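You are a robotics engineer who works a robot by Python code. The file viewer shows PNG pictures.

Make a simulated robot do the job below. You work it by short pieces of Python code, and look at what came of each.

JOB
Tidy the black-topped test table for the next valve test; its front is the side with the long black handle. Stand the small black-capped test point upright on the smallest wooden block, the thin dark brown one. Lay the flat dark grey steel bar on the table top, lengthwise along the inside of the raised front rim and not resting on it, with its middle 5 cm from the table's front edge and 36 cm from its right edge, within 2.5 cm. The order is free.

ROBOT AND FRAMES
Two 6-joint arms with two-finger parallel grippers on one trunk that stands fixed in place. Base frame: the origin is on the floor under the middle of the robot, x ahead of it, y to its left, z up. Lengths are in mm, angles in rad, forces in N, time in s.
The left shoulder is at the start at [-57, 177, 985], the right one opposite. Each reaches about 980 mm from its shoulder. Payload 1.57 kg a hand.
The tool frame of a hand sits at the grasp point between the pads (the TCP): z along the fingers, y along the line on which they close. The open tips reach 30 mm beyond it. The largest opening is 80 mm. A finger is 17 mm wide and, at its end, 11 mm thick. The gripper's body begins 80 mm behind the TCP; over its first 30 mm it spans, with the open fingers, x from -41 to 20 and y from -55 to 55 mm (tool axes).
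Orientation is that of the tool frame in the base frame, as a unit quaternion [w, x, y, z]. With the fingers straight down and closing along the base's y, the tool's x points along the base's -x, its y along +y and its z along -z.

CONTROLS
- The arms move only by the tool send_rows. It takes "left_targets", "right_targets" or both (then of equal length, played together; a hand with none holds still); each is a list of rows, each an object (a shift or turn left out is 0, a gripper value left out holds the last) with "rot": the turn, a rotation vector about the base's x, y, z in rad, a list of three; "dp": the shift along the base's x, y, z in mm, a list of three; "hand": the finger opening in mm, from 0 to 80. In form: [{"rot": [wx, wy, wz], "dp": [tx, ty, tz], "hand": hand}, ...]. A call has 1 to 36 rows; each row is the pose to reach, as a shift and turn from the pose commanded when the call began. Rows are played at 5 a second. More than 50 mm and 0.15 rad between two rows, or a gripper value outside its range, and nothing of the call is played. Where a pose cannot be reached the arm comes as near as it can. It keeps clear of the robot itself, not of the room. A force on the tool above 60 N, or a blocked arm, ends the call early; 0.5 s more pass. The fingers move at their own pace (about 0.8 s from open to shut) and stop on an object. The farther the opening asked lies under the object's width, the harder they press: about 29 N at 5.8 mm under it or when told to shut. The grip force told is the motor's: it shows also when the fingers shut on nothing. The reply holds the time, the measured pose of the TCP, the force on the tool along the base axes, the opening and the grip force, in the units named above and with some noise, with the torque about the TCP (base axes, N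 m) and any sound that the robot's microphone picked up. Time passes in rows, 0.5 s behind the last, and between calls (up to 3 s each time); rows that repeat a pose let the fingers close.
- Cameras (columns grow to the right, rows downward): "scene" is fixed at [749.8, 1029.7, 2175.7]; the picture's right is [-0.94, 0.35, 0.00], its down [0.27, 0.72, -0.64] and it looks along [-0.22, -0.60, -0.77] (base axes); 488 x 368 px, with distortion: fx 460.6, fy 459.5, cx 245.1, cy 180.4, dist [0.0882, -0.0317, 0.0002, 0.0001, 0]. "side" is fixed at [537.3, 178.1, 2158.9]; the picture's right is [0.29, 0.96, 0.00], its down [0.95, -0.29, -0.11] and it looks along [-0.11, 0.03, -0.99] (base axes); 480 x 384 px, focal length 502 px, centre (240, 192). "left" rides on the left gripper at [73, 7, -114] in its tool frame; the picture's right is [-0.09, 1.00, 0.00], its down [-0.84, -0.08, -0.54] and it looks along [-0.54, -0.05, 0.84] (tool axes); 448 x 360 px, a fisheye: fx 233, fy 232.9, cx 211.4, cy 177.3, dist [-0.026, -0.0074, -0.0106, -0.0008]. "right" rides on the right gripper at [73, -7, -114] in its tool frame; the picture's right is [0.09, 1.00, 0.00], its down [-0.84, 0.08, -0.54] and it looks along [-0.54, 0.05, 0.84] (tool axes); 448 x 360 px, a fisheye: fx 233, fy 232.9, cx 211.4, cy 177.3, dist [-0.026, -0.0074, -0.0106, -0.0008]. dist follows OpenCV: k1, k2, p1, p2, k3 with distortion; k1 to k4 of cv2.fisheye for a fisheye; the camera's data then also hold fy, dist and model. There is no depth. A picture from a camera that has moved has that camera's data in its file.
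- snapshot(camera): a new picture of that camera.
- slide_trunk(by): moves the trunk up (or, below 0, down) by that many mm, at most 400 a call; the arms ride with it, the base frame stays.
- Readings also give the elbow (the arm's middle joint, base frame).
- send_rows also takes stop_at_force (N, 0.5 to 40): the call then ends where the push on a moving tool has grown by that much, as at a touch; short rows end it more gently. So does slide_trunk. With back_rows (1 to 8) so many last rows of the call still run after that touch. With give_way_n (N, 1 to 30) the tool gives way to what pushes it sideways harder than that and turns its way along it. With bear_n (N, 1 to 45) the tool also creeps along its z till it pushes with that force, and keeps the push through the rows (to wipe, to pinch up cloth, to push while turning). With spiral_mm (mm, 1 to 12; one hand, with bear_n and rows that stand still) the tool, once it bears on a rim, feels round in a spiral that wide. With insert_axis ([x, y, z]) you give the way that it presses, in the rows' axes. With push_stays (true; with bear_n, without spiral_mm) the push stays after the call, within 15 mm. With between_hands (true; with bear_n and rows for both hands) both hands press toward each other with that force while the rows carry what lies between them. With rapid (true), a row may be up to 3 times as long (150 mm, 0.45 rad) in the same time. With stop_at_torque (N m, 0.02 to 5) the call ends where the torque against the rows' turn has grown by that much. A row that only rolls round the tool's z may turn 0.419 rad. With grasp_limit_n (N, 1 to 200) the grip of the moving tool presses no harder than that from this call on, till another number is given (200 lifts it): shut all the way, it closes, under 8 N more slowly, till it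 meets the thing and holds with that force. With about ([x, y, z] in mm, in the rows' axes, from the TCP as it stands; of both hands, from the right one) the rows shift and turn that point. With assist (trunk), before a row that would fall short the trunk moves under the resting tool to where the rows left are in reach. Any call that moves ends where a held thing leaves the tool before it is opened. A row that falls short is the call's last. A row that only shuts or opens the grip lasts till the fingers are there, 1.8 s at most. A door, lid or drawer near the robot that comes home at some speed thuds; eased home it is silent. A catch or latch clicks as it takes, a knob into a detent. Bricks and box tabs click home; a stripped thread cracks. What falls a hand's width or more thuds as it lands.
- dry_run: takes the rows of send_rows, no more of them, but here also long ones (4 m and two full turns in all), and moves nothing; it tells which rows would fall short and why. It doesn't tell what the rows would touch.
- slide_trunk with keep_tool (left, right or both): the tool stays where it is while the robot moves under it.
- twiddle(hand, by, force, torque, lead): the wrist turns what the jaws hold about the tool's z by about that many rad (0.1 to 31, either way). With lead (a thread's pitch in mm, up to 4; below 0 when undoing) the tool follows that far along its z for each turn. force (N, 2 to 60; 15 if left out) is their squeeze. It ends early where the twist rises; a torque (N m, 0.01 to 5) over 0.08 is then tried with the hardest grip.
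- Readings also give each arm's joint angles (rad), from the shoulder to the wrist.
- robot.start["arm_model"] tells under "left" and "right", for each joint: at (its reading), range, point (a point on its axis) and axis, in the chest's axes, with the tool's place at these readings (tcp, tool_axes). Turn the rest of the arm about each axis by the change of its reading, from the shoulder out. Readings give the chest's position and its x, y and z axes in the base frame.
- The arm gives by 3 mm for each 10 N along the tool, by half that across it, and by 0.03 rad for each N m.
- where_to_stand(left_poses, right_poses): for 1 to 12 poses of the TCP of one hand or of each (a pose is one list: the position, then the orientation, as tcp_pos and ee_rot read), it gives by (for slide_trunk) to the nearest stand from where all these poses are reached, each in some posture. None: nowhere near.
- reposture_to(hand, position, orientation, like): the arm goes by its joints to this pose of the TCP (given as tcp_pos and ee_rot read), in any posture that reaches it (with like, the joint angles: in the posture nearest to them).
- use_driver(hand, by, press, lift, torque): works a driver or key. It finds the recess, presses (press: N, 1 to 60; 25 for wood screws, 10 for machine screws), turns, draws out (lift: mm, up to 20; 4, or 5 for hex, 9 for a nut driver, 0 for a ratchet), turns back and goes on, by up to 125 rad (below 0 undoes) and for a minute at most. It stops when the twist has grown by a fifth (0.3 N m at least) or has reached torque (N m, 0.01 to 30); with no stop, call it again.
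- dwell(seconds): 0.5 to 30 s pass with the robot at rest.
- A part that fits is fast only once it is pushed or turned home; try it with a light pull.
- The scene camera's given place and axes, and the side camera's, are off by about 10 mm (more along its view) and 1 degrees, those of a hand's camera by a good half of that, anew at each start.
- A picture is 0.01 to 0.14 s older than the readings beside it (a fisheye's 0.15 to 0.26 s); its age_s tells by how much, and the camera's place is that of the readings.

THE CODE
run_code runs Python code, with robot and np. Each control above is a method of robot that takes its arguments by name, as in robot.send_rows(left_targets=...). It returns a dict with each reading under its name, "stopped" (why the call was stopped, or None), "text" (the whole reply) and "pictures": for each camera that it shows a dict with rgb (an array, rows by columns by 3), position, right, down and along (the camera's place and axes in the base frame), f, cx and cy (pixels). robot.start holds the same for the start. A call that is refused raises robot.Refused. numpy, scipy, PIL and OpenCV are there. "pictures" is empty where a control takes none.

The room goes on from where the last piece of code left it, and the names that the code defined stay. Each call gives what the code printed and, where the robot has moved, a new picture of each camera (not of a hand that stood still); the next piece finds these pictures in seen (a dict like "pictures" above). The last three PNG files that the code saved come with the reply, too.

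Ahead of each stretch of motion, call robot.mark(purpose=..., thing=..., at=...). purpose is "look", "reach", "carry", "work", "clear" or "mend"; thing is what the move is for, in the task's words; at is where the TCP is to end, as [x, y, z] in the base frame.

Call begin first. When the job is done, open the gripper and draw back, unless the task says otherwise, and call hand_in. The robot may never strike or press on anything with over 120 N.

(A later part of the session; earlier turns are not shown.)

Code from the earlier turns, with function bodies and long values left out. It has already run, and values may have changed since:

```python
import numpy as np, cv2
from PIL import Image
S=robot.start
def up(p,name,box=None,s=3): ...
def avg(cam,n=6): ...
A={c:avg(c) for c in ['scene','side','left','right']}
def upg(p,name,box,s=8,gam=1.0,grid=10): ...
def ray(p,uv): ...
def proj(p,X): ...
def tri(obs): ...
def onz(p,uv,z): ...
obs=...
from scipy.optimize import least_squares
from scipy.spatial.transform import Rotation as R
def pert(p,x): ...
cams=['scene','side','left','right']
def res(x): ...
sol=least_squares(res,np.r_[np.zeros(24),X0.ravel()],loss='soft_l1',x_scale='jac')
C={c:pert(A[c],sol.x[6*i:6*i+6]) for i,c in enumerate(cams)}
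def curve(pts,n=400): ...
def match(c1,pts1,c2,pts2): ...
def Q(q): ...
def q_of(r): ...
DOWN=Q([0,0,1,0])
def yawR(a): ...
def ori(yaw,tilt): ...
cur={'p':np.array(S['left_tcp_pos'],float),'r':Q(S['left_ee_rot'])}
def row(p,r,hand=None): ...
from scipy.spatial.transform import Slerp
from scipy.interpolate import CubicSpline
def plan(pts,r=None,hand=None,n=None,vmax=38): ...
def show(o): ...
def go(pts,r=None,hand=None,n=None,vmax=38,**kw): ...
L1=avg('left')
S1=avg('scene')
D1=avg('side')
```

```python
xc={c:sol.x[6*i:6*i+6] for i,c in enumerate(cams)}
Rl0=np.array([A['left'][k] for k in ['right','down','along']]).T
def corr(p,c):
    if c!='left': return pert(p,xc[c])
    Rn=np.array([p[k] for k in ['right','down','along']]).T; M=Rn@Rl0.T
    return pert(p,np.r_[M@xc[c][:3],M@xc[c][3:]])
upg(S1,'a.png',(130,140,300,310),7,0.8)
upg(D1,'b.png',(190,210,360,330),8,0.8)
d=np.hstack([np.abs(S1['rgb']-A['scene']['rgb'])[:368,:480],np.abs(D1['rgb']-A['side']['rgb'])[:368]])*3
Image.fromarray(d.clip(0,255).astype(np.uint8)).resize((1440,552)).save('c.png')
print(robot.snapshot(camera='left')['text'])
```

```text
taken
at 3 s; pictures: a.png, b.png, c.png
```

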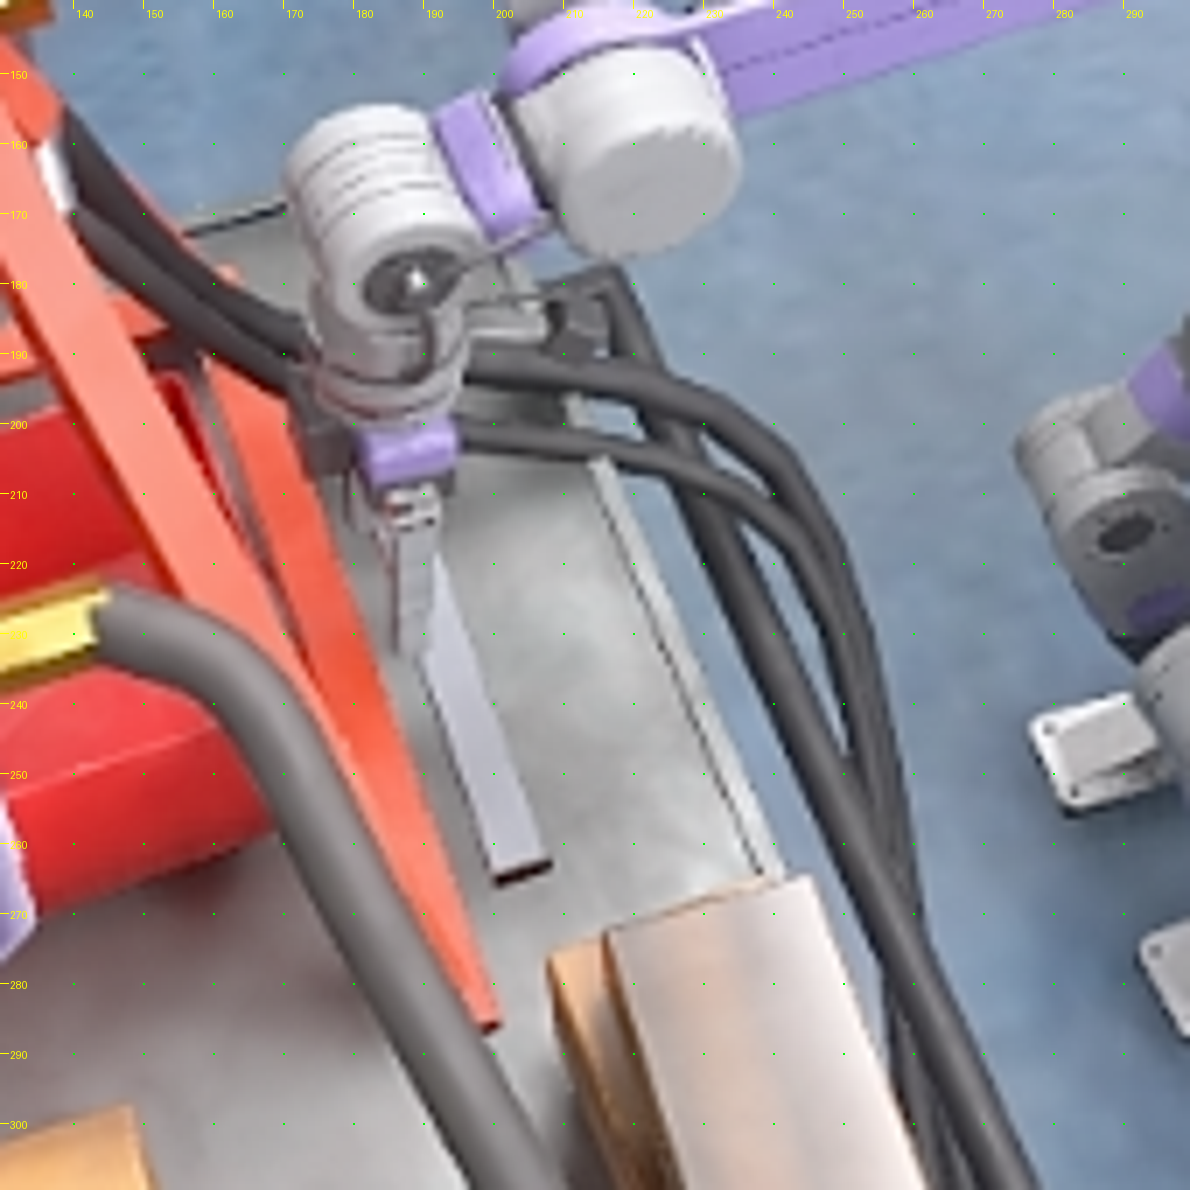

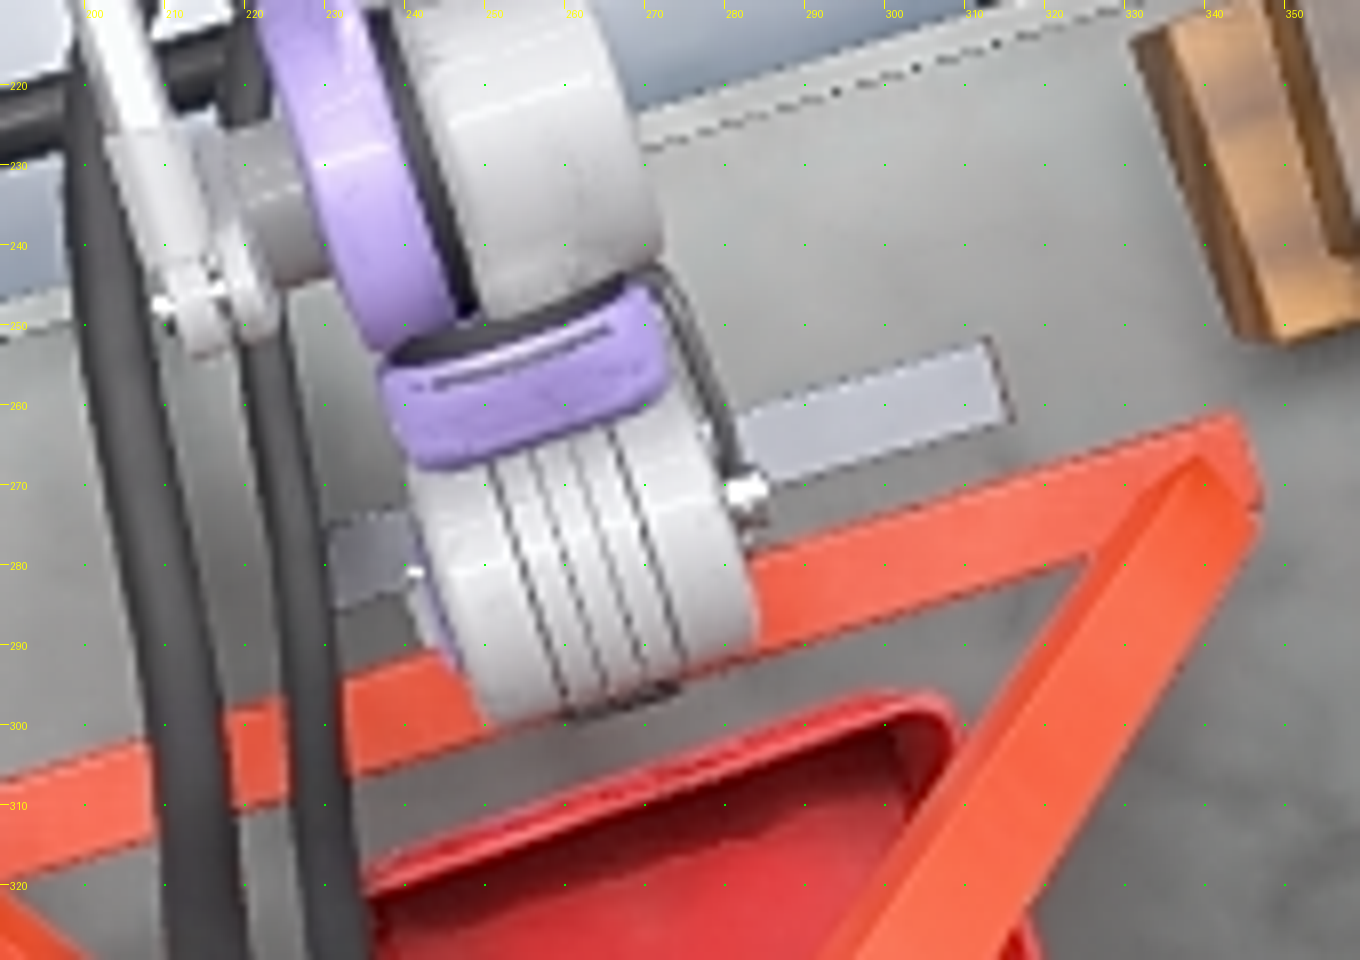

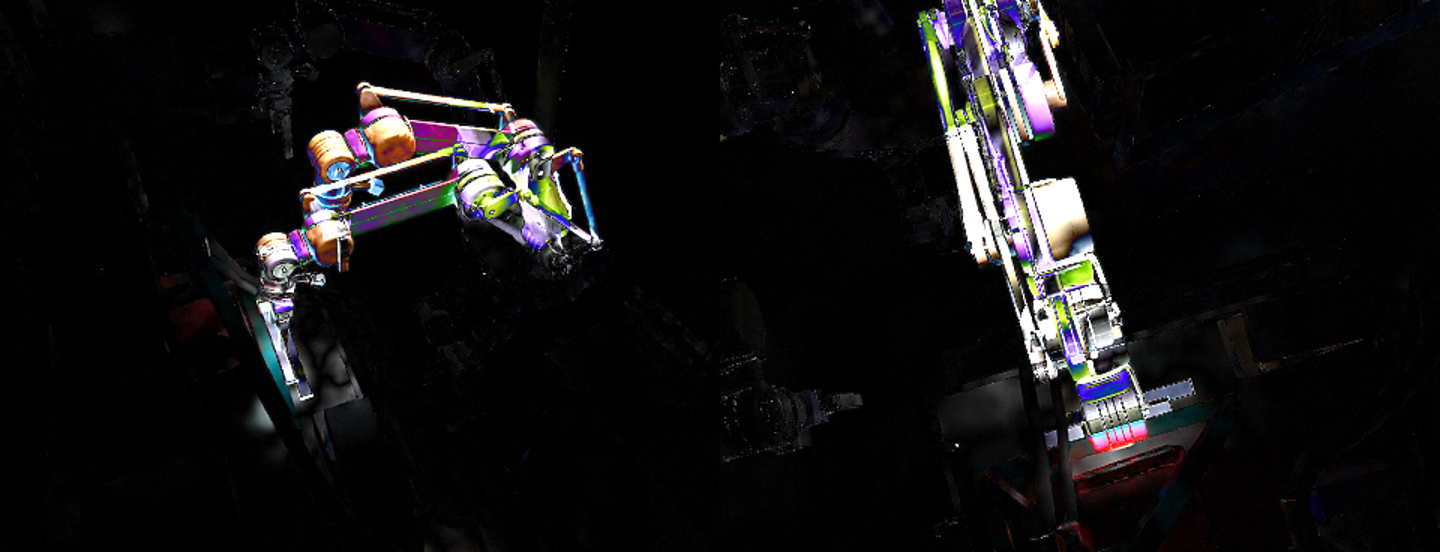

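```python
l1=corr(L1,'left')
print('front-left',tri([(l1,(335.3,110)),(C['scene'],(208.2,262)),(C['side'],(313.5,251.5))]))
print('back-left',tri([(l1,(331.8,136.5)),(C['scene'],(200,264.4)),(C['side'],(316.6,262))]))
print('redL',tri([(l1,(396,140)),(C['left'],(326.3,162.5)),(C['scene'],(201,285.3)),(C['right'],(405,191.5))]))
print('redR',tri([(l1,(21,172.5)),(C['left'],(109.8,179.5)),(C['side'],(168.5,313.5))]))
print('low_fr0',tri([(l1,(407,39.5)),(C['left'],(333.5,105.8)),(C['right'],(420,154.5))]))
print('low_br0',tri([(l1,(400.5,119)),(C['left'],(329.3,151)),(C['right'],(408.5,183))]))
for uv in [(108,128.5),(200,115.5),(300,110),(108,153),(200,143),(300,137)]: print(uv,onz(l1,uv,916))
print(onz(l1,(300,141),918),onz(l1,(200,147.5),918),onz(l1,(345,134.7),908),onz(l1,(310,105.3),908))
R1=avg('right'); upg(R1,'a.png',(305,150,410,205),13,0.8,5)
```

```text
front-left (array([602. , 320.7, 906.6]), [[11.6, -10.8], [-2.5, 0.7], [-3.5, 2.9]])
back-left (array([628.5, 319.9, 910.5]), [[12.5, -10.9], [-2.6, 0.1], [-3.5, 3.0]])
redL (array([640.1, 394.3, 918.1]), [[-0.5, -0.8], [-0.2, 0.4], [-0.1, 0.1], [0.3, -0.0]])
redR (array([640.3, -52. , 919.3]), [[-0.1, -0.6], [0.3, 0.5], [-0.2, -0.1]])
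low_fr0 (array([522.5, 399. , 910.3]), [[-0.5, 0.2], [0.0, 0.4], [0.3, -0.3]])
low_br0 (array([617.2, 402.1, 910. ]), [[-0.3, -0.9], [0.1, -0.0], [-0.0, 0.4]])
(108, 128.5) [610.4  97.7 916. ]
(200, 115.5) [610. 182. 916.]
(300, 110) [610.  267.4 916. ]
(108, 153) [635.8  88.9 916. ]
(200, 143) [636.1 178.9 916. ]
(300, 137) [636.8 269.9 916. ]
[639.8 269.5 918. ] [639.5 178.6 918. ] [640.2 324.7 908. ] [608.8 280.1 908. ]
at 3 s; pictures: a.png
```

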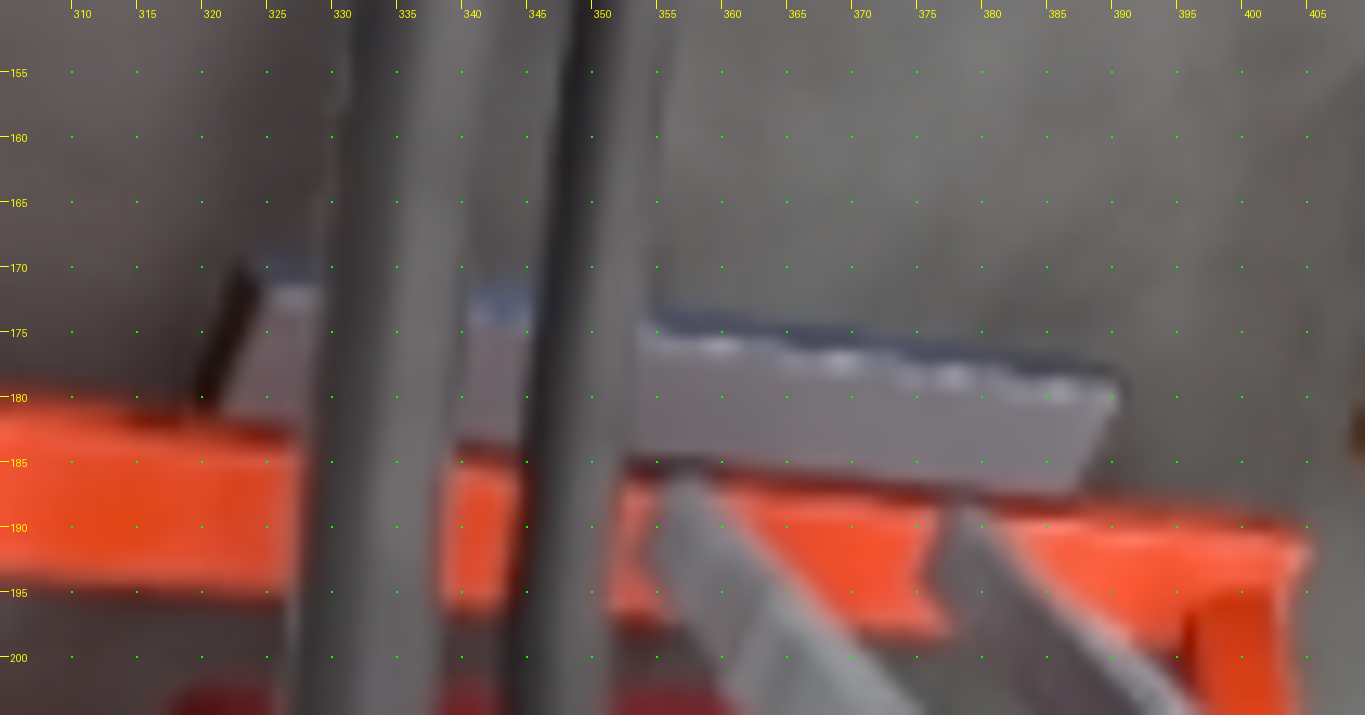

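```python
o=robot.dwell(seconds=1.0); print(o['text'])
L2=avg('left');S2=avg('scene');D2=avg('side');R2=avg('right')
upg(L2,'a.png',(60,50,420,200),4,0.8)
upg(S2,'b.png',(150,190,260,300),9,0.8)
upg(R2,'c.png',(305,145,415,205),12,0.8,5)
```

```text
time: 3.7
left_tcp_pos: [617.3, 191.3, 985.9]
left_ee_rot: [0.043, 0.0, 0.999, 0.002]
left_contact_force: [0.0, 0.3, 0.4]
left_mean force: [0.14, -0.13, 0.01]
left_ft_torque: [0.01, 0.02, -0.03]
left_grip_width: 60.9
left_gripper_force: 0.0
left_joint angles: [0.023, 0.63, 0.0, 1.452, 0.003, 1.337, -0.023]
left_elbow: [182.7, 182.6, 1229.4]
right_tcp_pos: [483.6, -176.4, 1179.9]
right_ee_rot: [-0.001, 0.001, 1.0, 0.0]
right_contact_force: [1.1, 0.0, 0.2]
right_mean force: [0.08, -0.19, 0.2]
right_ft_torque: [0.01, 0.0, 0.03]
right_grip_width: 79.6
right_gripper_force: 0.2
right_joint angles: [0.0, 0.298, 0.0, 1.03, 0.0, 1.422, 0.0]
right_elbow: [89.6, -175.8, 1293.1]
trunk travel left (down, up): [-268.0, 60.0]
chest position: [-87.0, 0.5, 988.9]
chest axes: [[0.989, 0.0, -0.1479], [0.0, 1.0, 0.0], [0.1479, 0.0, 0.989]]
at 4 s; pictures: scene, side, a.png, b.png, c.png
```

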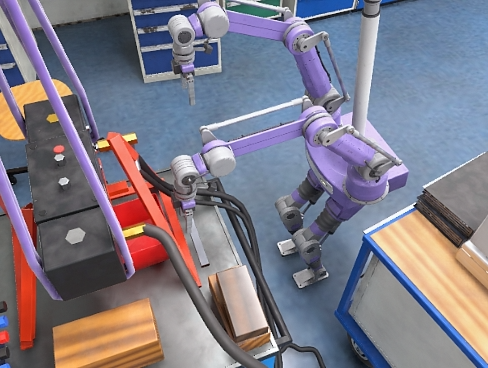

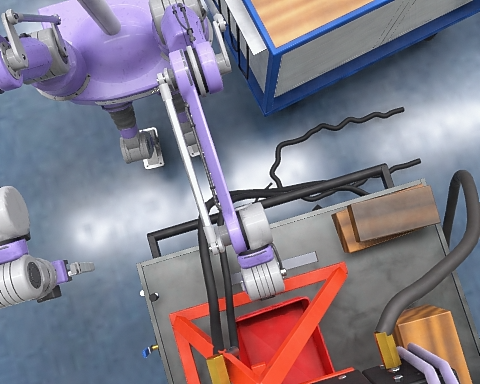

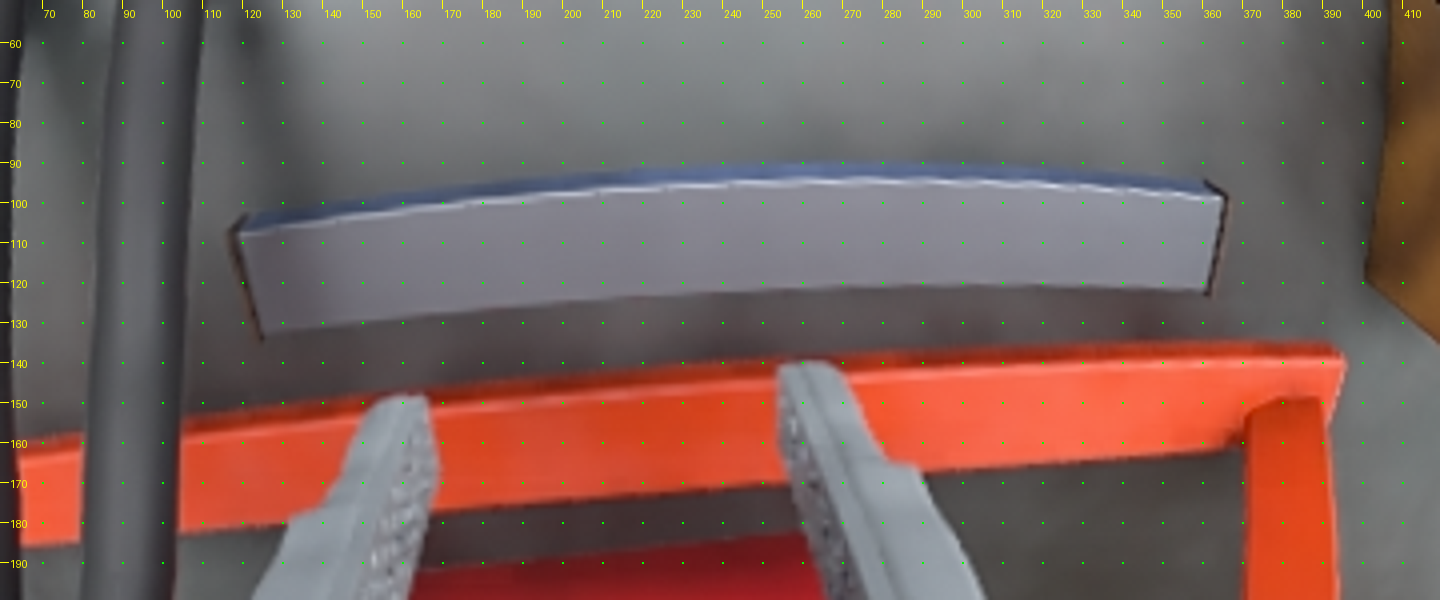

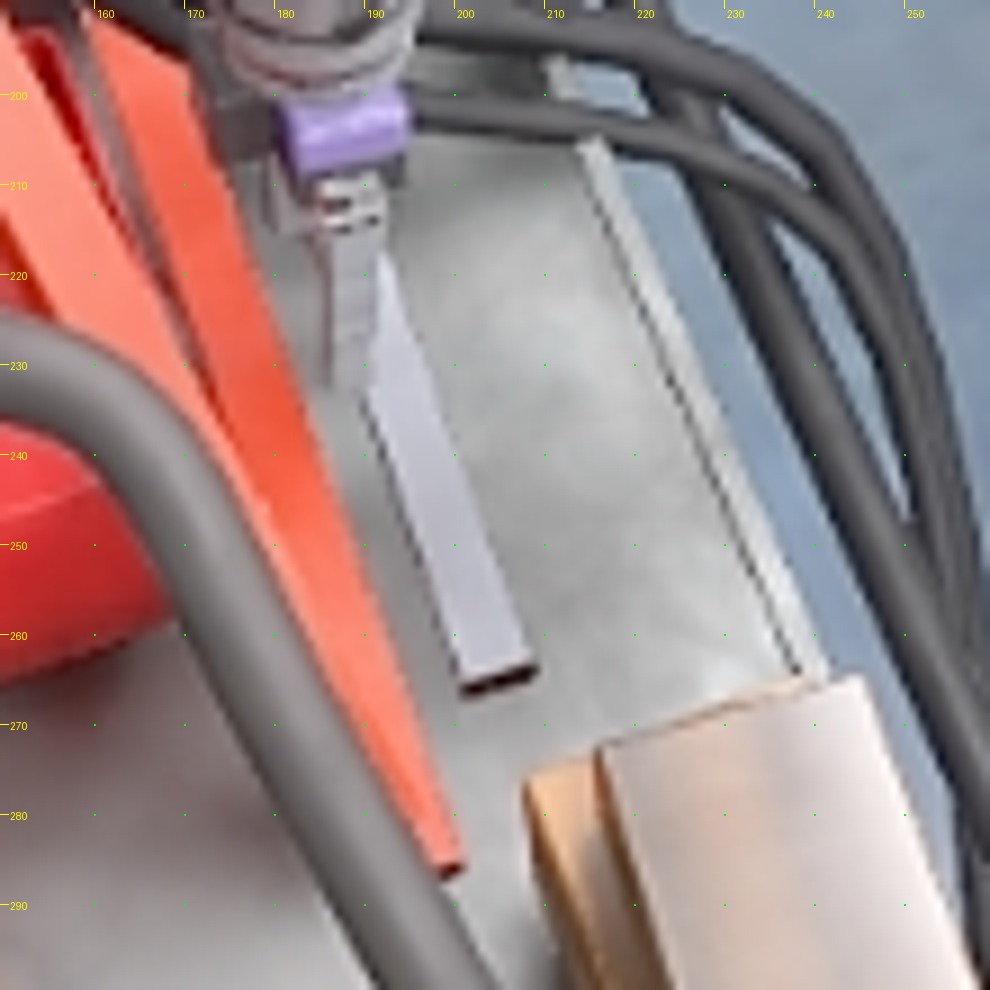

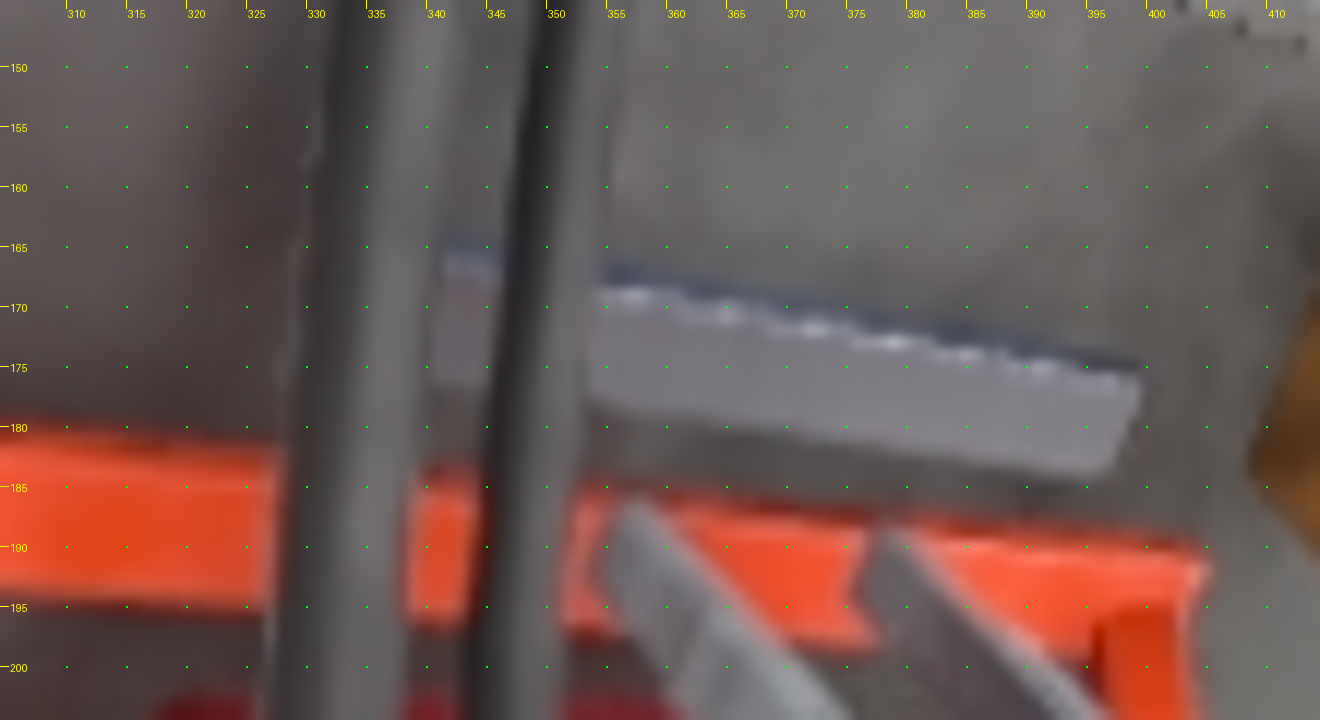

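```python
l2=corr(L2,'left')
print('front-left',tri([(l2,(366.5,98.5)),(C['scene'],(209,263.2)),(C['right'],(399.7,176))]))
print('back-left',tri([(l2,(362.5,123.3)),(C['scene'],(200.6,265.6)),(C['right'],(396.3,184.5))]))
for z in (915,916,917):
  print([onz(l2,uv,z).tolist() for uv in [(116.3,107.3),(124,134.3),(366.5,98.5),(362.5,123.3)]])
for uv in [(130,105.8),(200,97.3),(260,94.2),(350,96.7),(130,132.2),(200,124.6),(260,121.3),(350,121.3)]: print(uv,onz(l2,uv,916))
# fingertips as the camera sees them
o_=np.array(o['left_tcp_pos']); r_=Q(o['left_ee_rot'])
for t in [(8.5,30.45,30),(8.5,-30.45,30),(-8.5,30.45,30),(-8.5,-30.45,30),(8.5,41.45,30)]: print(t,proj(l2,o_+r_.apply(t)).round(1),proj(L2,o_+r_.apply(t)).round(1))
upg(L2,'a.png',(110,120,330,290),6,0.8)
upg(A['scene'],'b.png',(200,110,265,190),14,1,5)
```

```text
front-left (array([595.3, 333.1, 918.2]), [[-2.7, -0.8], [-0.1, 0.2], [0.8, 0.3]])
back-left (array([621.1, 332.9, 919.7]), [[-2.4, -0.2], [0.2, 0.2], [0.6, 0.3]])
[[592.3, 111.3, 915.0], [619.2, 111.3, 915.0], [596.9, 339.2, 915.0], [623.5, 339.8, 915.0]]
[[592.0, 111.8, 916.0], [618.7, 111.8, 916.0], [596.6, 338.4, 916.0], [623.1, 339.0, 916.0]]
[[591.7, 112.2, 917.0], [618.3, 112.2, 917.0], [596.2, 337.7, 917.0], [622.6, 338.2, 917.0]]
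(130, 105.8) [593.  124.6 916. ]
(200, 97.3) [594.1 183.9 916. ]
(260, 94.2) [595.  232.1 916. ]
(350, 96.7) [596.1 317.9 916. ]
(130, 132.2) [617.6 118.1 916. ]
(200, 124.6) [618.4 181.1 916. ]
(260, 121.3) [619.4 232.  916. ]
(350, 121.3) [621.2 322.5 916. ]
(8.5, 30.45, 30) [[256.4 135. ]] [[253.6 138. ]]
(8.5, -30.45, 30) [[168.1 142.3]] [[166.2 145.4]]
(-8.5, 30.45, 30) [[256.5 156.9]] [[253.8 159.6]]
(-8.5, -30.45, 30) [[172.3 163.5]] [[170.4 166.3]]
(8.5, 41.45, 30) [[272.  134.1]] [[269.1 137. ]]
at 4 s; pictures: a.png, b.png
```

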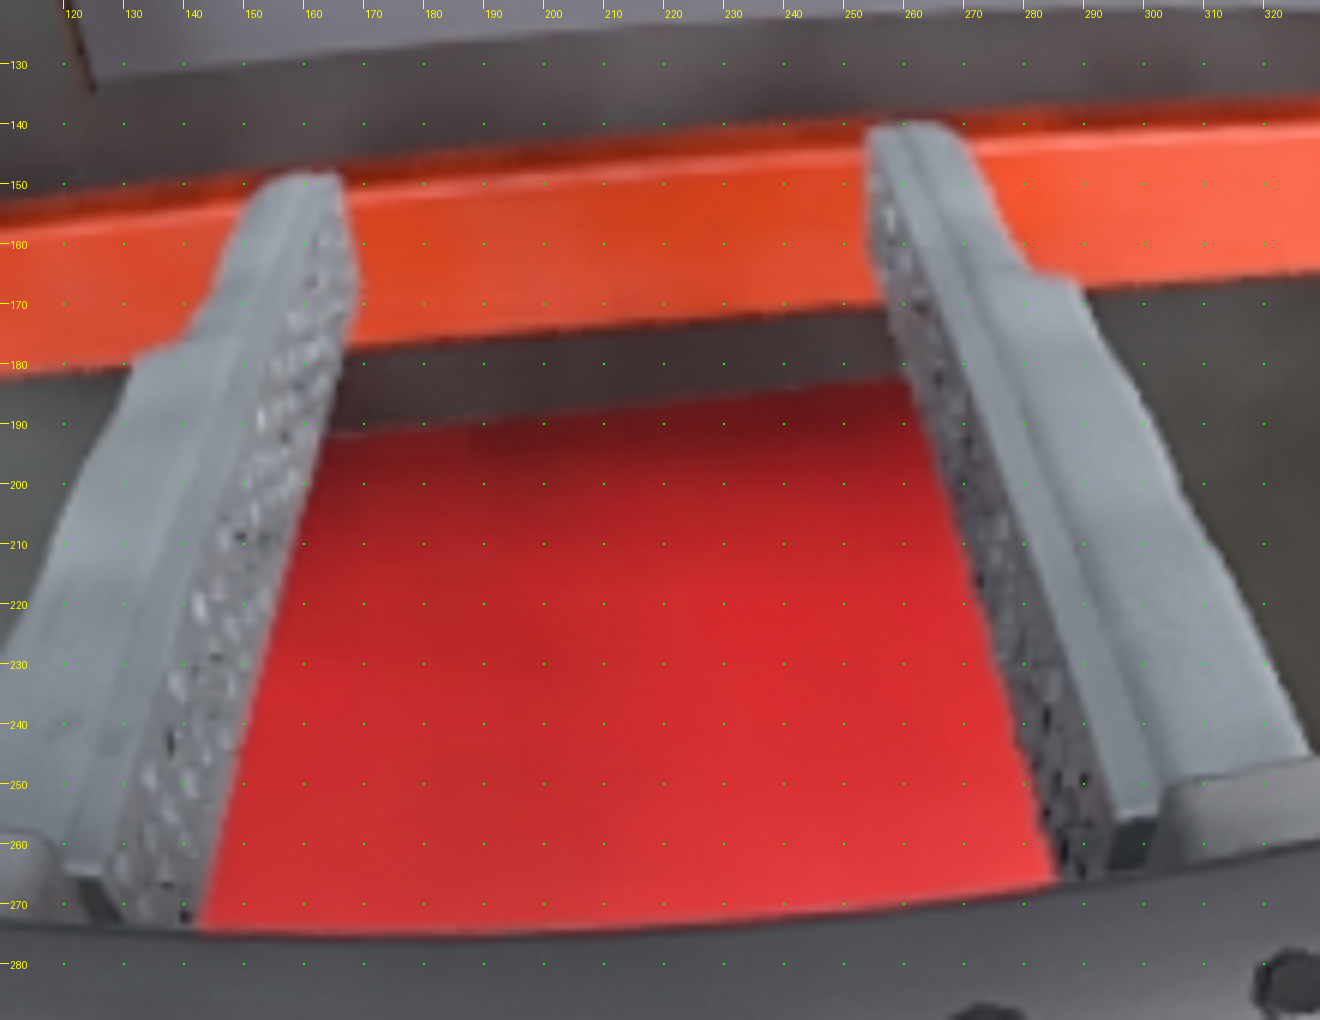

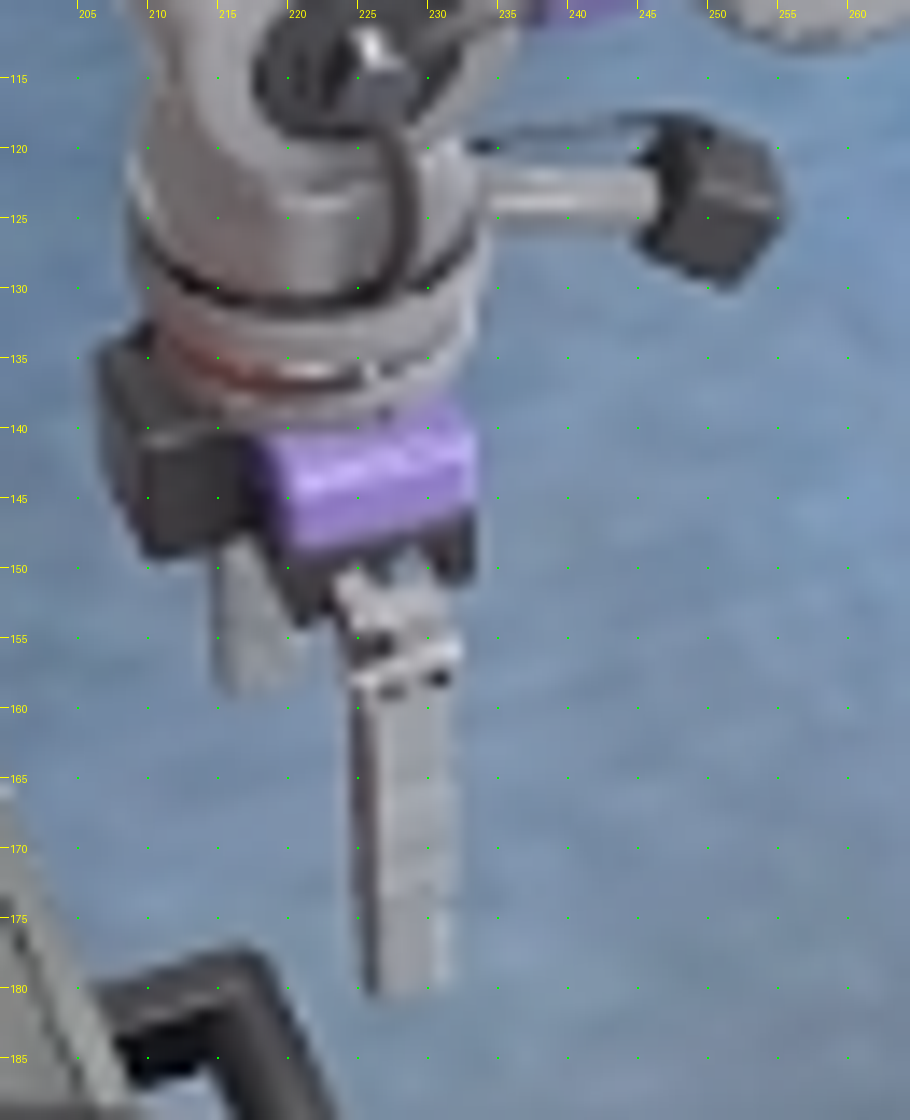

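```python
views={'scene':(A['scene'],'scene'),'side':(A['side'],'side'),'left':(A['left'],'left'),'right':(A['right'],'right'),'L2':(L2,'left')}
obs['redL']['L2']=(396,140); obs['redR']['L2']=(21,172.5); obs['low_fr0']['L2']=(407,39.5); obs['low_br0']['L2']=(400.5,119); obs['low_br']['L2']=(436,152)
obs['nFL']={'L2':(366.5,98.5),'scene':(209,263.2),'right':(399.7,176)}
obs['nBL']={'L2':(362.5,123.3),'scene':(200.6,265.6),'right':(396.3,184.5)}
pl0,rl0=np.array(S['left_tcp_pos']),Q(S['left_ee_rot']); pr0,rr0=np.array(S['right_tcp_pos']),Q(S['right_ee_rot'])
known=[('L2',o_+r_.apply((0,30.45,29.5)),(253.7,150.2)),('L2',o_+r_.apply((0,-30.45,29.5)),(167.6,157.5)),
       ('scene',pl0+rl0.apply((0,50,29)),(228.7,180.3)),('right',pr0+rr0.apply((0,39.8,29.5)),(257.3,166))]
def cam(v,X):
    p,c=views[v] if isinstance(v,str) else v
    M=np.array([p[k] for k in ['right','down','along']]).T; x=X[c]
    return pert(p,np.r_[M@x[:3],M@x[3:]])
def BA():
    global XC,PT
    names=list(obs); Z={c:np.zeros(6) for c in cams}
    X0=np.array([tri([(cam(c,Z),uv) for c,uv in obs[k].items()])[0] for k in names])
    def res(x):
        X={c:x[6*i:6*i+6] for i,c in enumerate(cams)}; V={v:cam(v,X) for v in views}; r=[]
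        for i,c in enumerate(cams):
            s=1 if i<2 else .55
            r+=list(X[c][:3]/(7*s))+list(X[c][3:]/(0.012*s))
        for j,k in enumerate(names):
            for c,uv in obs[k].items(): r+=list((proj(V[c],x[24+3*j:27+3*j])[0]-uv)/0.5)
        for v,P,uv in known: r+=list((proj(V[v],P)[0]-uv)/0.7)
        return np.array(r)
    s=least_squares(res,np.r_[np.zeros(24),X0.ravel()],loss='soft_l1',x_scale='jac')
    XC={c:s.x[6*i:6*i+6] for i,c in enumerate(cams)}
    np.set_printoptions(suppress=True); print(s.x[:24].reshape(4,6).round(4))
    PT={}
    for k,oo in obs.items():
        t=tri([(cam(c,XC),uv) for c,uv in oo.items()]); PT[k]=t[0]; print(k,*t)
    for v,P,uv in known: print(v,(proj(cam(v,XC),P)[0]-uv).round(1))
BA()
l2=cam('L2',XC)
for z in (917,919,921): print([onz(l2,uv,z).tolist() for uv in [(116.3,107.3),(124,134.3),(366.5,98.5),(362.5,123.3)]],[onz(l2,uv,z).tolist() for uv in [(252,94),(252,121.7),(245,144.3)]])
```

```text
[[-1.2006 -6.3529 -1.8881 -0.0057  0.0121  0.0015]
 [-0.3815 -4.9806  2.716  -0.0084 -0.0129 -0.0081]
 [-0.0338 -1.4324  0.0365 -0.0043  0.0017  0.0002]
 [ 3.3345 -4.8911 -1.4906  0.0009  0.0116 -0.0037]]
FR [498.5 -93.1 913. ] [[0.1, 0.0], [0.4, 0.1], [-0.3, 0.2], [-0.2, -0.2]]
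FRin [509.7 -82.7 911.1] [[-0.1, -0.2], [0.1, 0.1], [0.2, -0.4]]
FL [497.  650.7 916.3] [[0.1, -0.0], [-0.0, 0.0], [0.0, -0.0]]
cap [587.7 -69.1 943.1] [[-0.2, -0.1], [-0.0, -0.2], [0.2, -0.1]]
b_fr [ 510.7  431.8 1021.6] [[0.1, -0.1], [0.2, -0.0], [-0.2, 0.0]]
b_br [ 595.7  427.  1023. ] [[-0.4, -0.1], [0.0, -0.3], [0.2, -0.4]]
b_fl [ 519.3  617.4 1022.1] [[0.2, 0.0], [-0.1, 0.0], [-0.0, 0.2]]
b_bl [ 605.8  612.2 1022.4] [[-0.3, -0.1], [0.1, 0.1], [0.2, -0.4]]
redL [636.7 397.4 919.9] [[-0.1, 0.0], [0.0, 0.3], [-0.2, 0.3], [0.1, -0.2], [0.3, -0.6]]
redR [637.5 -48.4 919.5] [[-0.4, -0.1], [0.1, 0.6], [0.2, 0.3], [-0.3, -0.2]]
barL [611.  286.9 918.5] [[-0.0, 0.1], [-0.2, -0.2], [-0.0, 0.2]]
barR [611.   69.5 915.8] [[-0.3, -0.1], [0.2, -0.4]]
low_br [615.4 405.9 978.6] [[-0.1, -0.2], [0.2, -0.4], [0.3, -0.0], [-0.4, -0.0], [0.1, 0.4]]
low_fr [518.2 401.2 979. ] [[-0.1, -0.3], [0.2, -0.2], [-0.2, 0.4]]
low_fr0 [519.3 401.4 912.5] [[-0.0, 0.0], [-0.1, 0.3], [0.1, -0.4], [0.3, 0.5]]
low_br0 [614.6 405.7 911.4] [[-0.1, -0.3], [0.2, 0.0], [-0.3, 0.3], [0.3, -0.3]]
hR [428.  -69.7 806.8] [[-0.3, 0.4], [-0.4, -0.0], [0.2, 0.5], [0.5, 0.2]]
hL [427.7 603.8 813.1] [[0.2, 0.6], [0.4, 0.5], [0.0, -0.9], [-0.2, -0.2]]
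nFL [592.2 336.1 919.5] [[-1.6, -0.5], [-0.2, 0.1], [0.5, 0.1]]
nBL [618.  335.9 921.1] [[-1.3, 0.2], [0.1, 0.1], [0.3, 0.1]]
L2 [-0.1  0.1]
L2 [ 0.2 -0.1]
scene [ 0.9 -0.3]
right [-0.  -0.1]
[[588.8, 114.9, 917.0], [615.3, 114.9, 917.0], [593.4, 340.2, 917.0], [619.8, 340.8, 917.0]] [[591.3, 227.6, 917.0], [616.0, 227.2, 917.0], [637.7, 220.8, 917.0]]
[[588.2, 115.8, 919.0], [614.4, 115.9, 919.0], [592.7, 338.6, 919.0], [618.8, 339.2, 919.0]] [[590.7, 227.3, 919.0], [615.1, 226.9, 919.0], [636.5, 220.5, 919.0]]
[[587.6, 116.8, 921.0], [613.5, 116.8, 921.0], [592.0, 337.0, 921.0], [617.9, 337.6, 921.0]] [[590.0, 227.0, 921.0], [614.2, 226.5, 921.0], [635.3, 220.3, 921.0]]
at 4 s; pictures: none, as the robot has not moved
```

```python
rb=ori(-91.1,0)
rows,_,_=plan([[602.8,227,962]],rb,37)
t=robot.dry_run(left_targets=rows)['text']; print(t,len(rows))
if 'every row' in t:
    robot.mark(purpose='reach',thing='flat dark grey steel bar',at=[602.8,227,942.5])
    o=go([[602.8,227,962]],rb,37,n=18)
    L3=avg('left'); upg(L3,'a.png',(0,0,448,360),3,0.8,20); upg(L3,'b.png',(140,80,290,220),8,0.8)
```

```text
every row is in reach 21
stopped:
  None
  tcp_pos=[603.9, 227.3, 961.3]
  ee_rot=[0.002, 0.715, 0.699, -0.002]
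  contact_force=[-0.3, 0.7, -0.4]
  ft_torque=[0.01, -0.02, 0.0]
  grip_width=36.7
  gripper_force=0.1
at 8 s; pictures: scene, left, side, a.png, b.png
```

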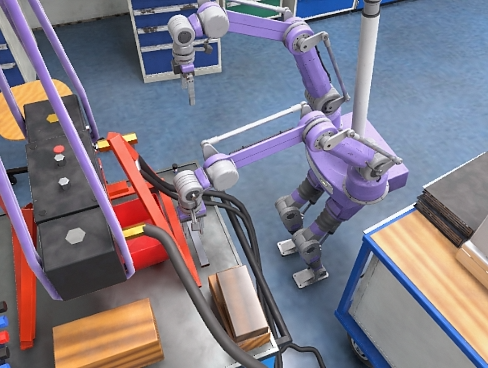

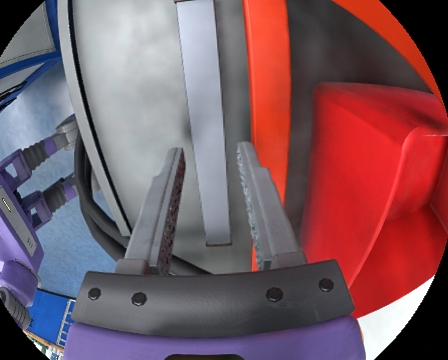

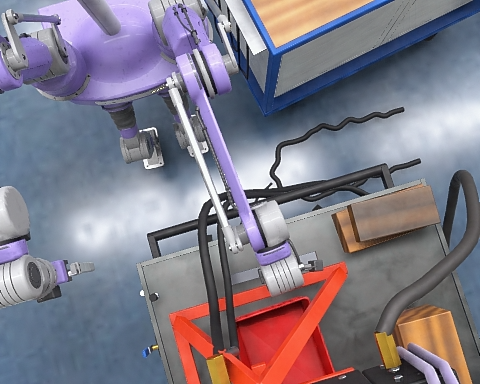

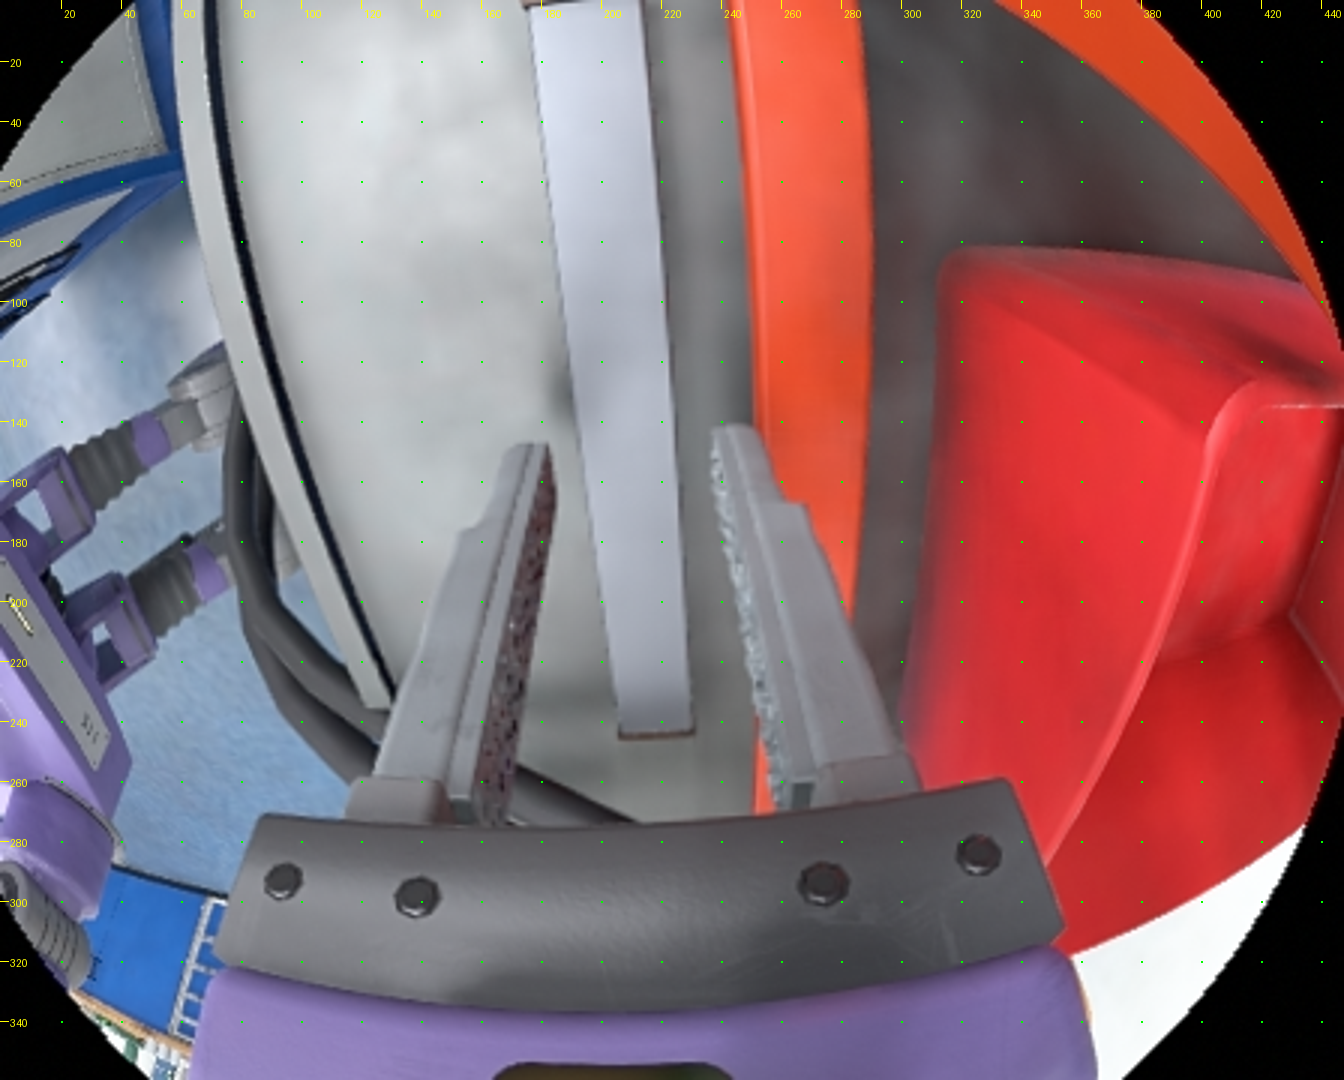

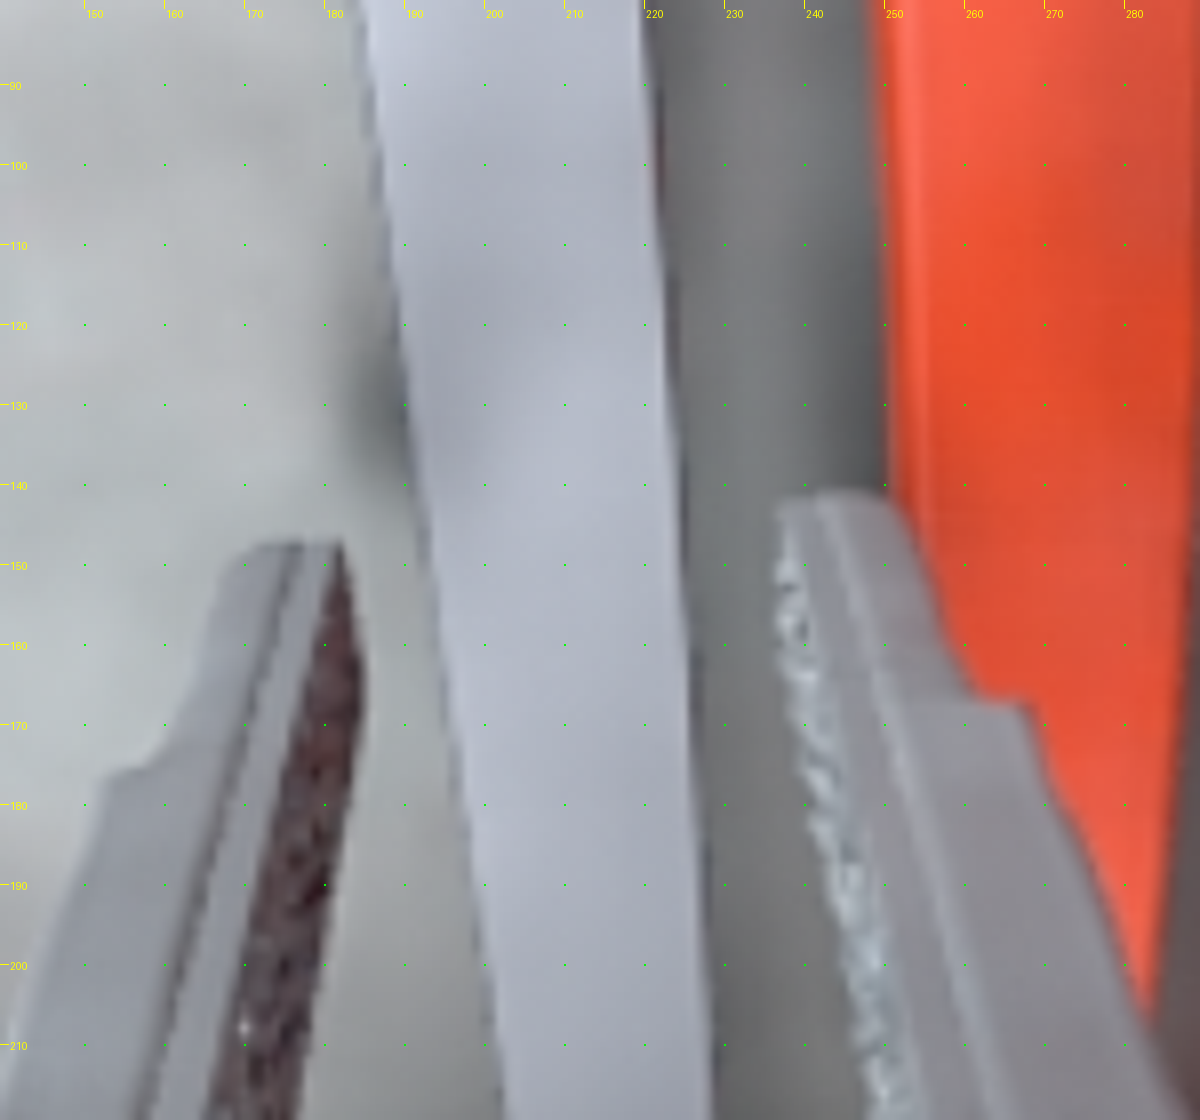

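```python
views['L3']=(L3,'left'); l3=cam('L3',XC)
print(tri([(l3,(205.3,246)),(l2,(116.3,107.3))]),tri([(l3,(231.3,244.3)),(l2,(124,134.3))]))
for uv in [(192,140),(224.3,140),(178,20),(215.3,20),(205,235),(229.5,235),(254,120),(195,1.5)]: print(uv,onz(l3,uv,919.5))
for uv in [(58.5,20),(68,20),(70.5,100),(82,100),(119,230),(127,228)]: print(uv,onz(l3,uv,914.5))
print(onz(l3,(85,100),911))
```

```text
(array([585.9, 118.5, 922.8]), [[0.9, 0.7], [0.6, -1.4]]) (array([612.1, 118. , 922.4]), [[0.5, 0.4], [0.3, -0.7]])
(192, 140) [590.1 234.4 919.5]
(224.3, 140) [613.8 231.6 919.5]
(178, 20) [593.1 322.  919.5]
(215.3, 20) [616.6 318.5 919.5]
(205, 235) [586.6 133.  919.5]
(229.5, 235) [610.6 130.  919.5]
(254, 120) [636.4 245.3 919.5]
(195, 1.5) [605.4 333.7 919.5]
(58.5, 20) [499.1 355.5 914.5]
(68, 20) [508.7 350.8 914.5]
(70.5, 100) [496.5 283.5 914.5]
(82, 100) [507.7 280.6 914.5]
(119, 230) [494.2 141.1 914.5]
(127, 228) [505.1 143.8 914.5]
[508.3 279.4 911. ]
at 8 s; pictures: none, as the robot has not moved
```

```python
zs=[958,953,949,946.5,945,944,943,942.2,941.4,940.6,939.8,939]
rows=[row([602.8-1.6*min(1,(i+1)/2),227,z],rb) for i,z in enumerate(zs)]
o=robot.send_rows(left_targets=rows,stop_at_force=3); show(o)
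L4=avg('left',3); upg(L4,'a.png',(140,80,290,220),8,0.8)
```

```text
stopped:
  stopped in row 12 (left hand): the force on the tool changed by as much as was asked; the commanded pose now lies on the row's line, as far along as the tool got
  tcp_pos=[601.0, 226.6, 939.3]
  ee_rot=[0.002, 0.715, 0.699, -0.002]
  contact_force=[-0.4, -0.3, -0.2]
  ft_torque=[-0.03, -0.01, 0.01]
  grip_width=36.7
  gripper_force=0.0
at 11 s; pictures: scene, left, side, a.png
```

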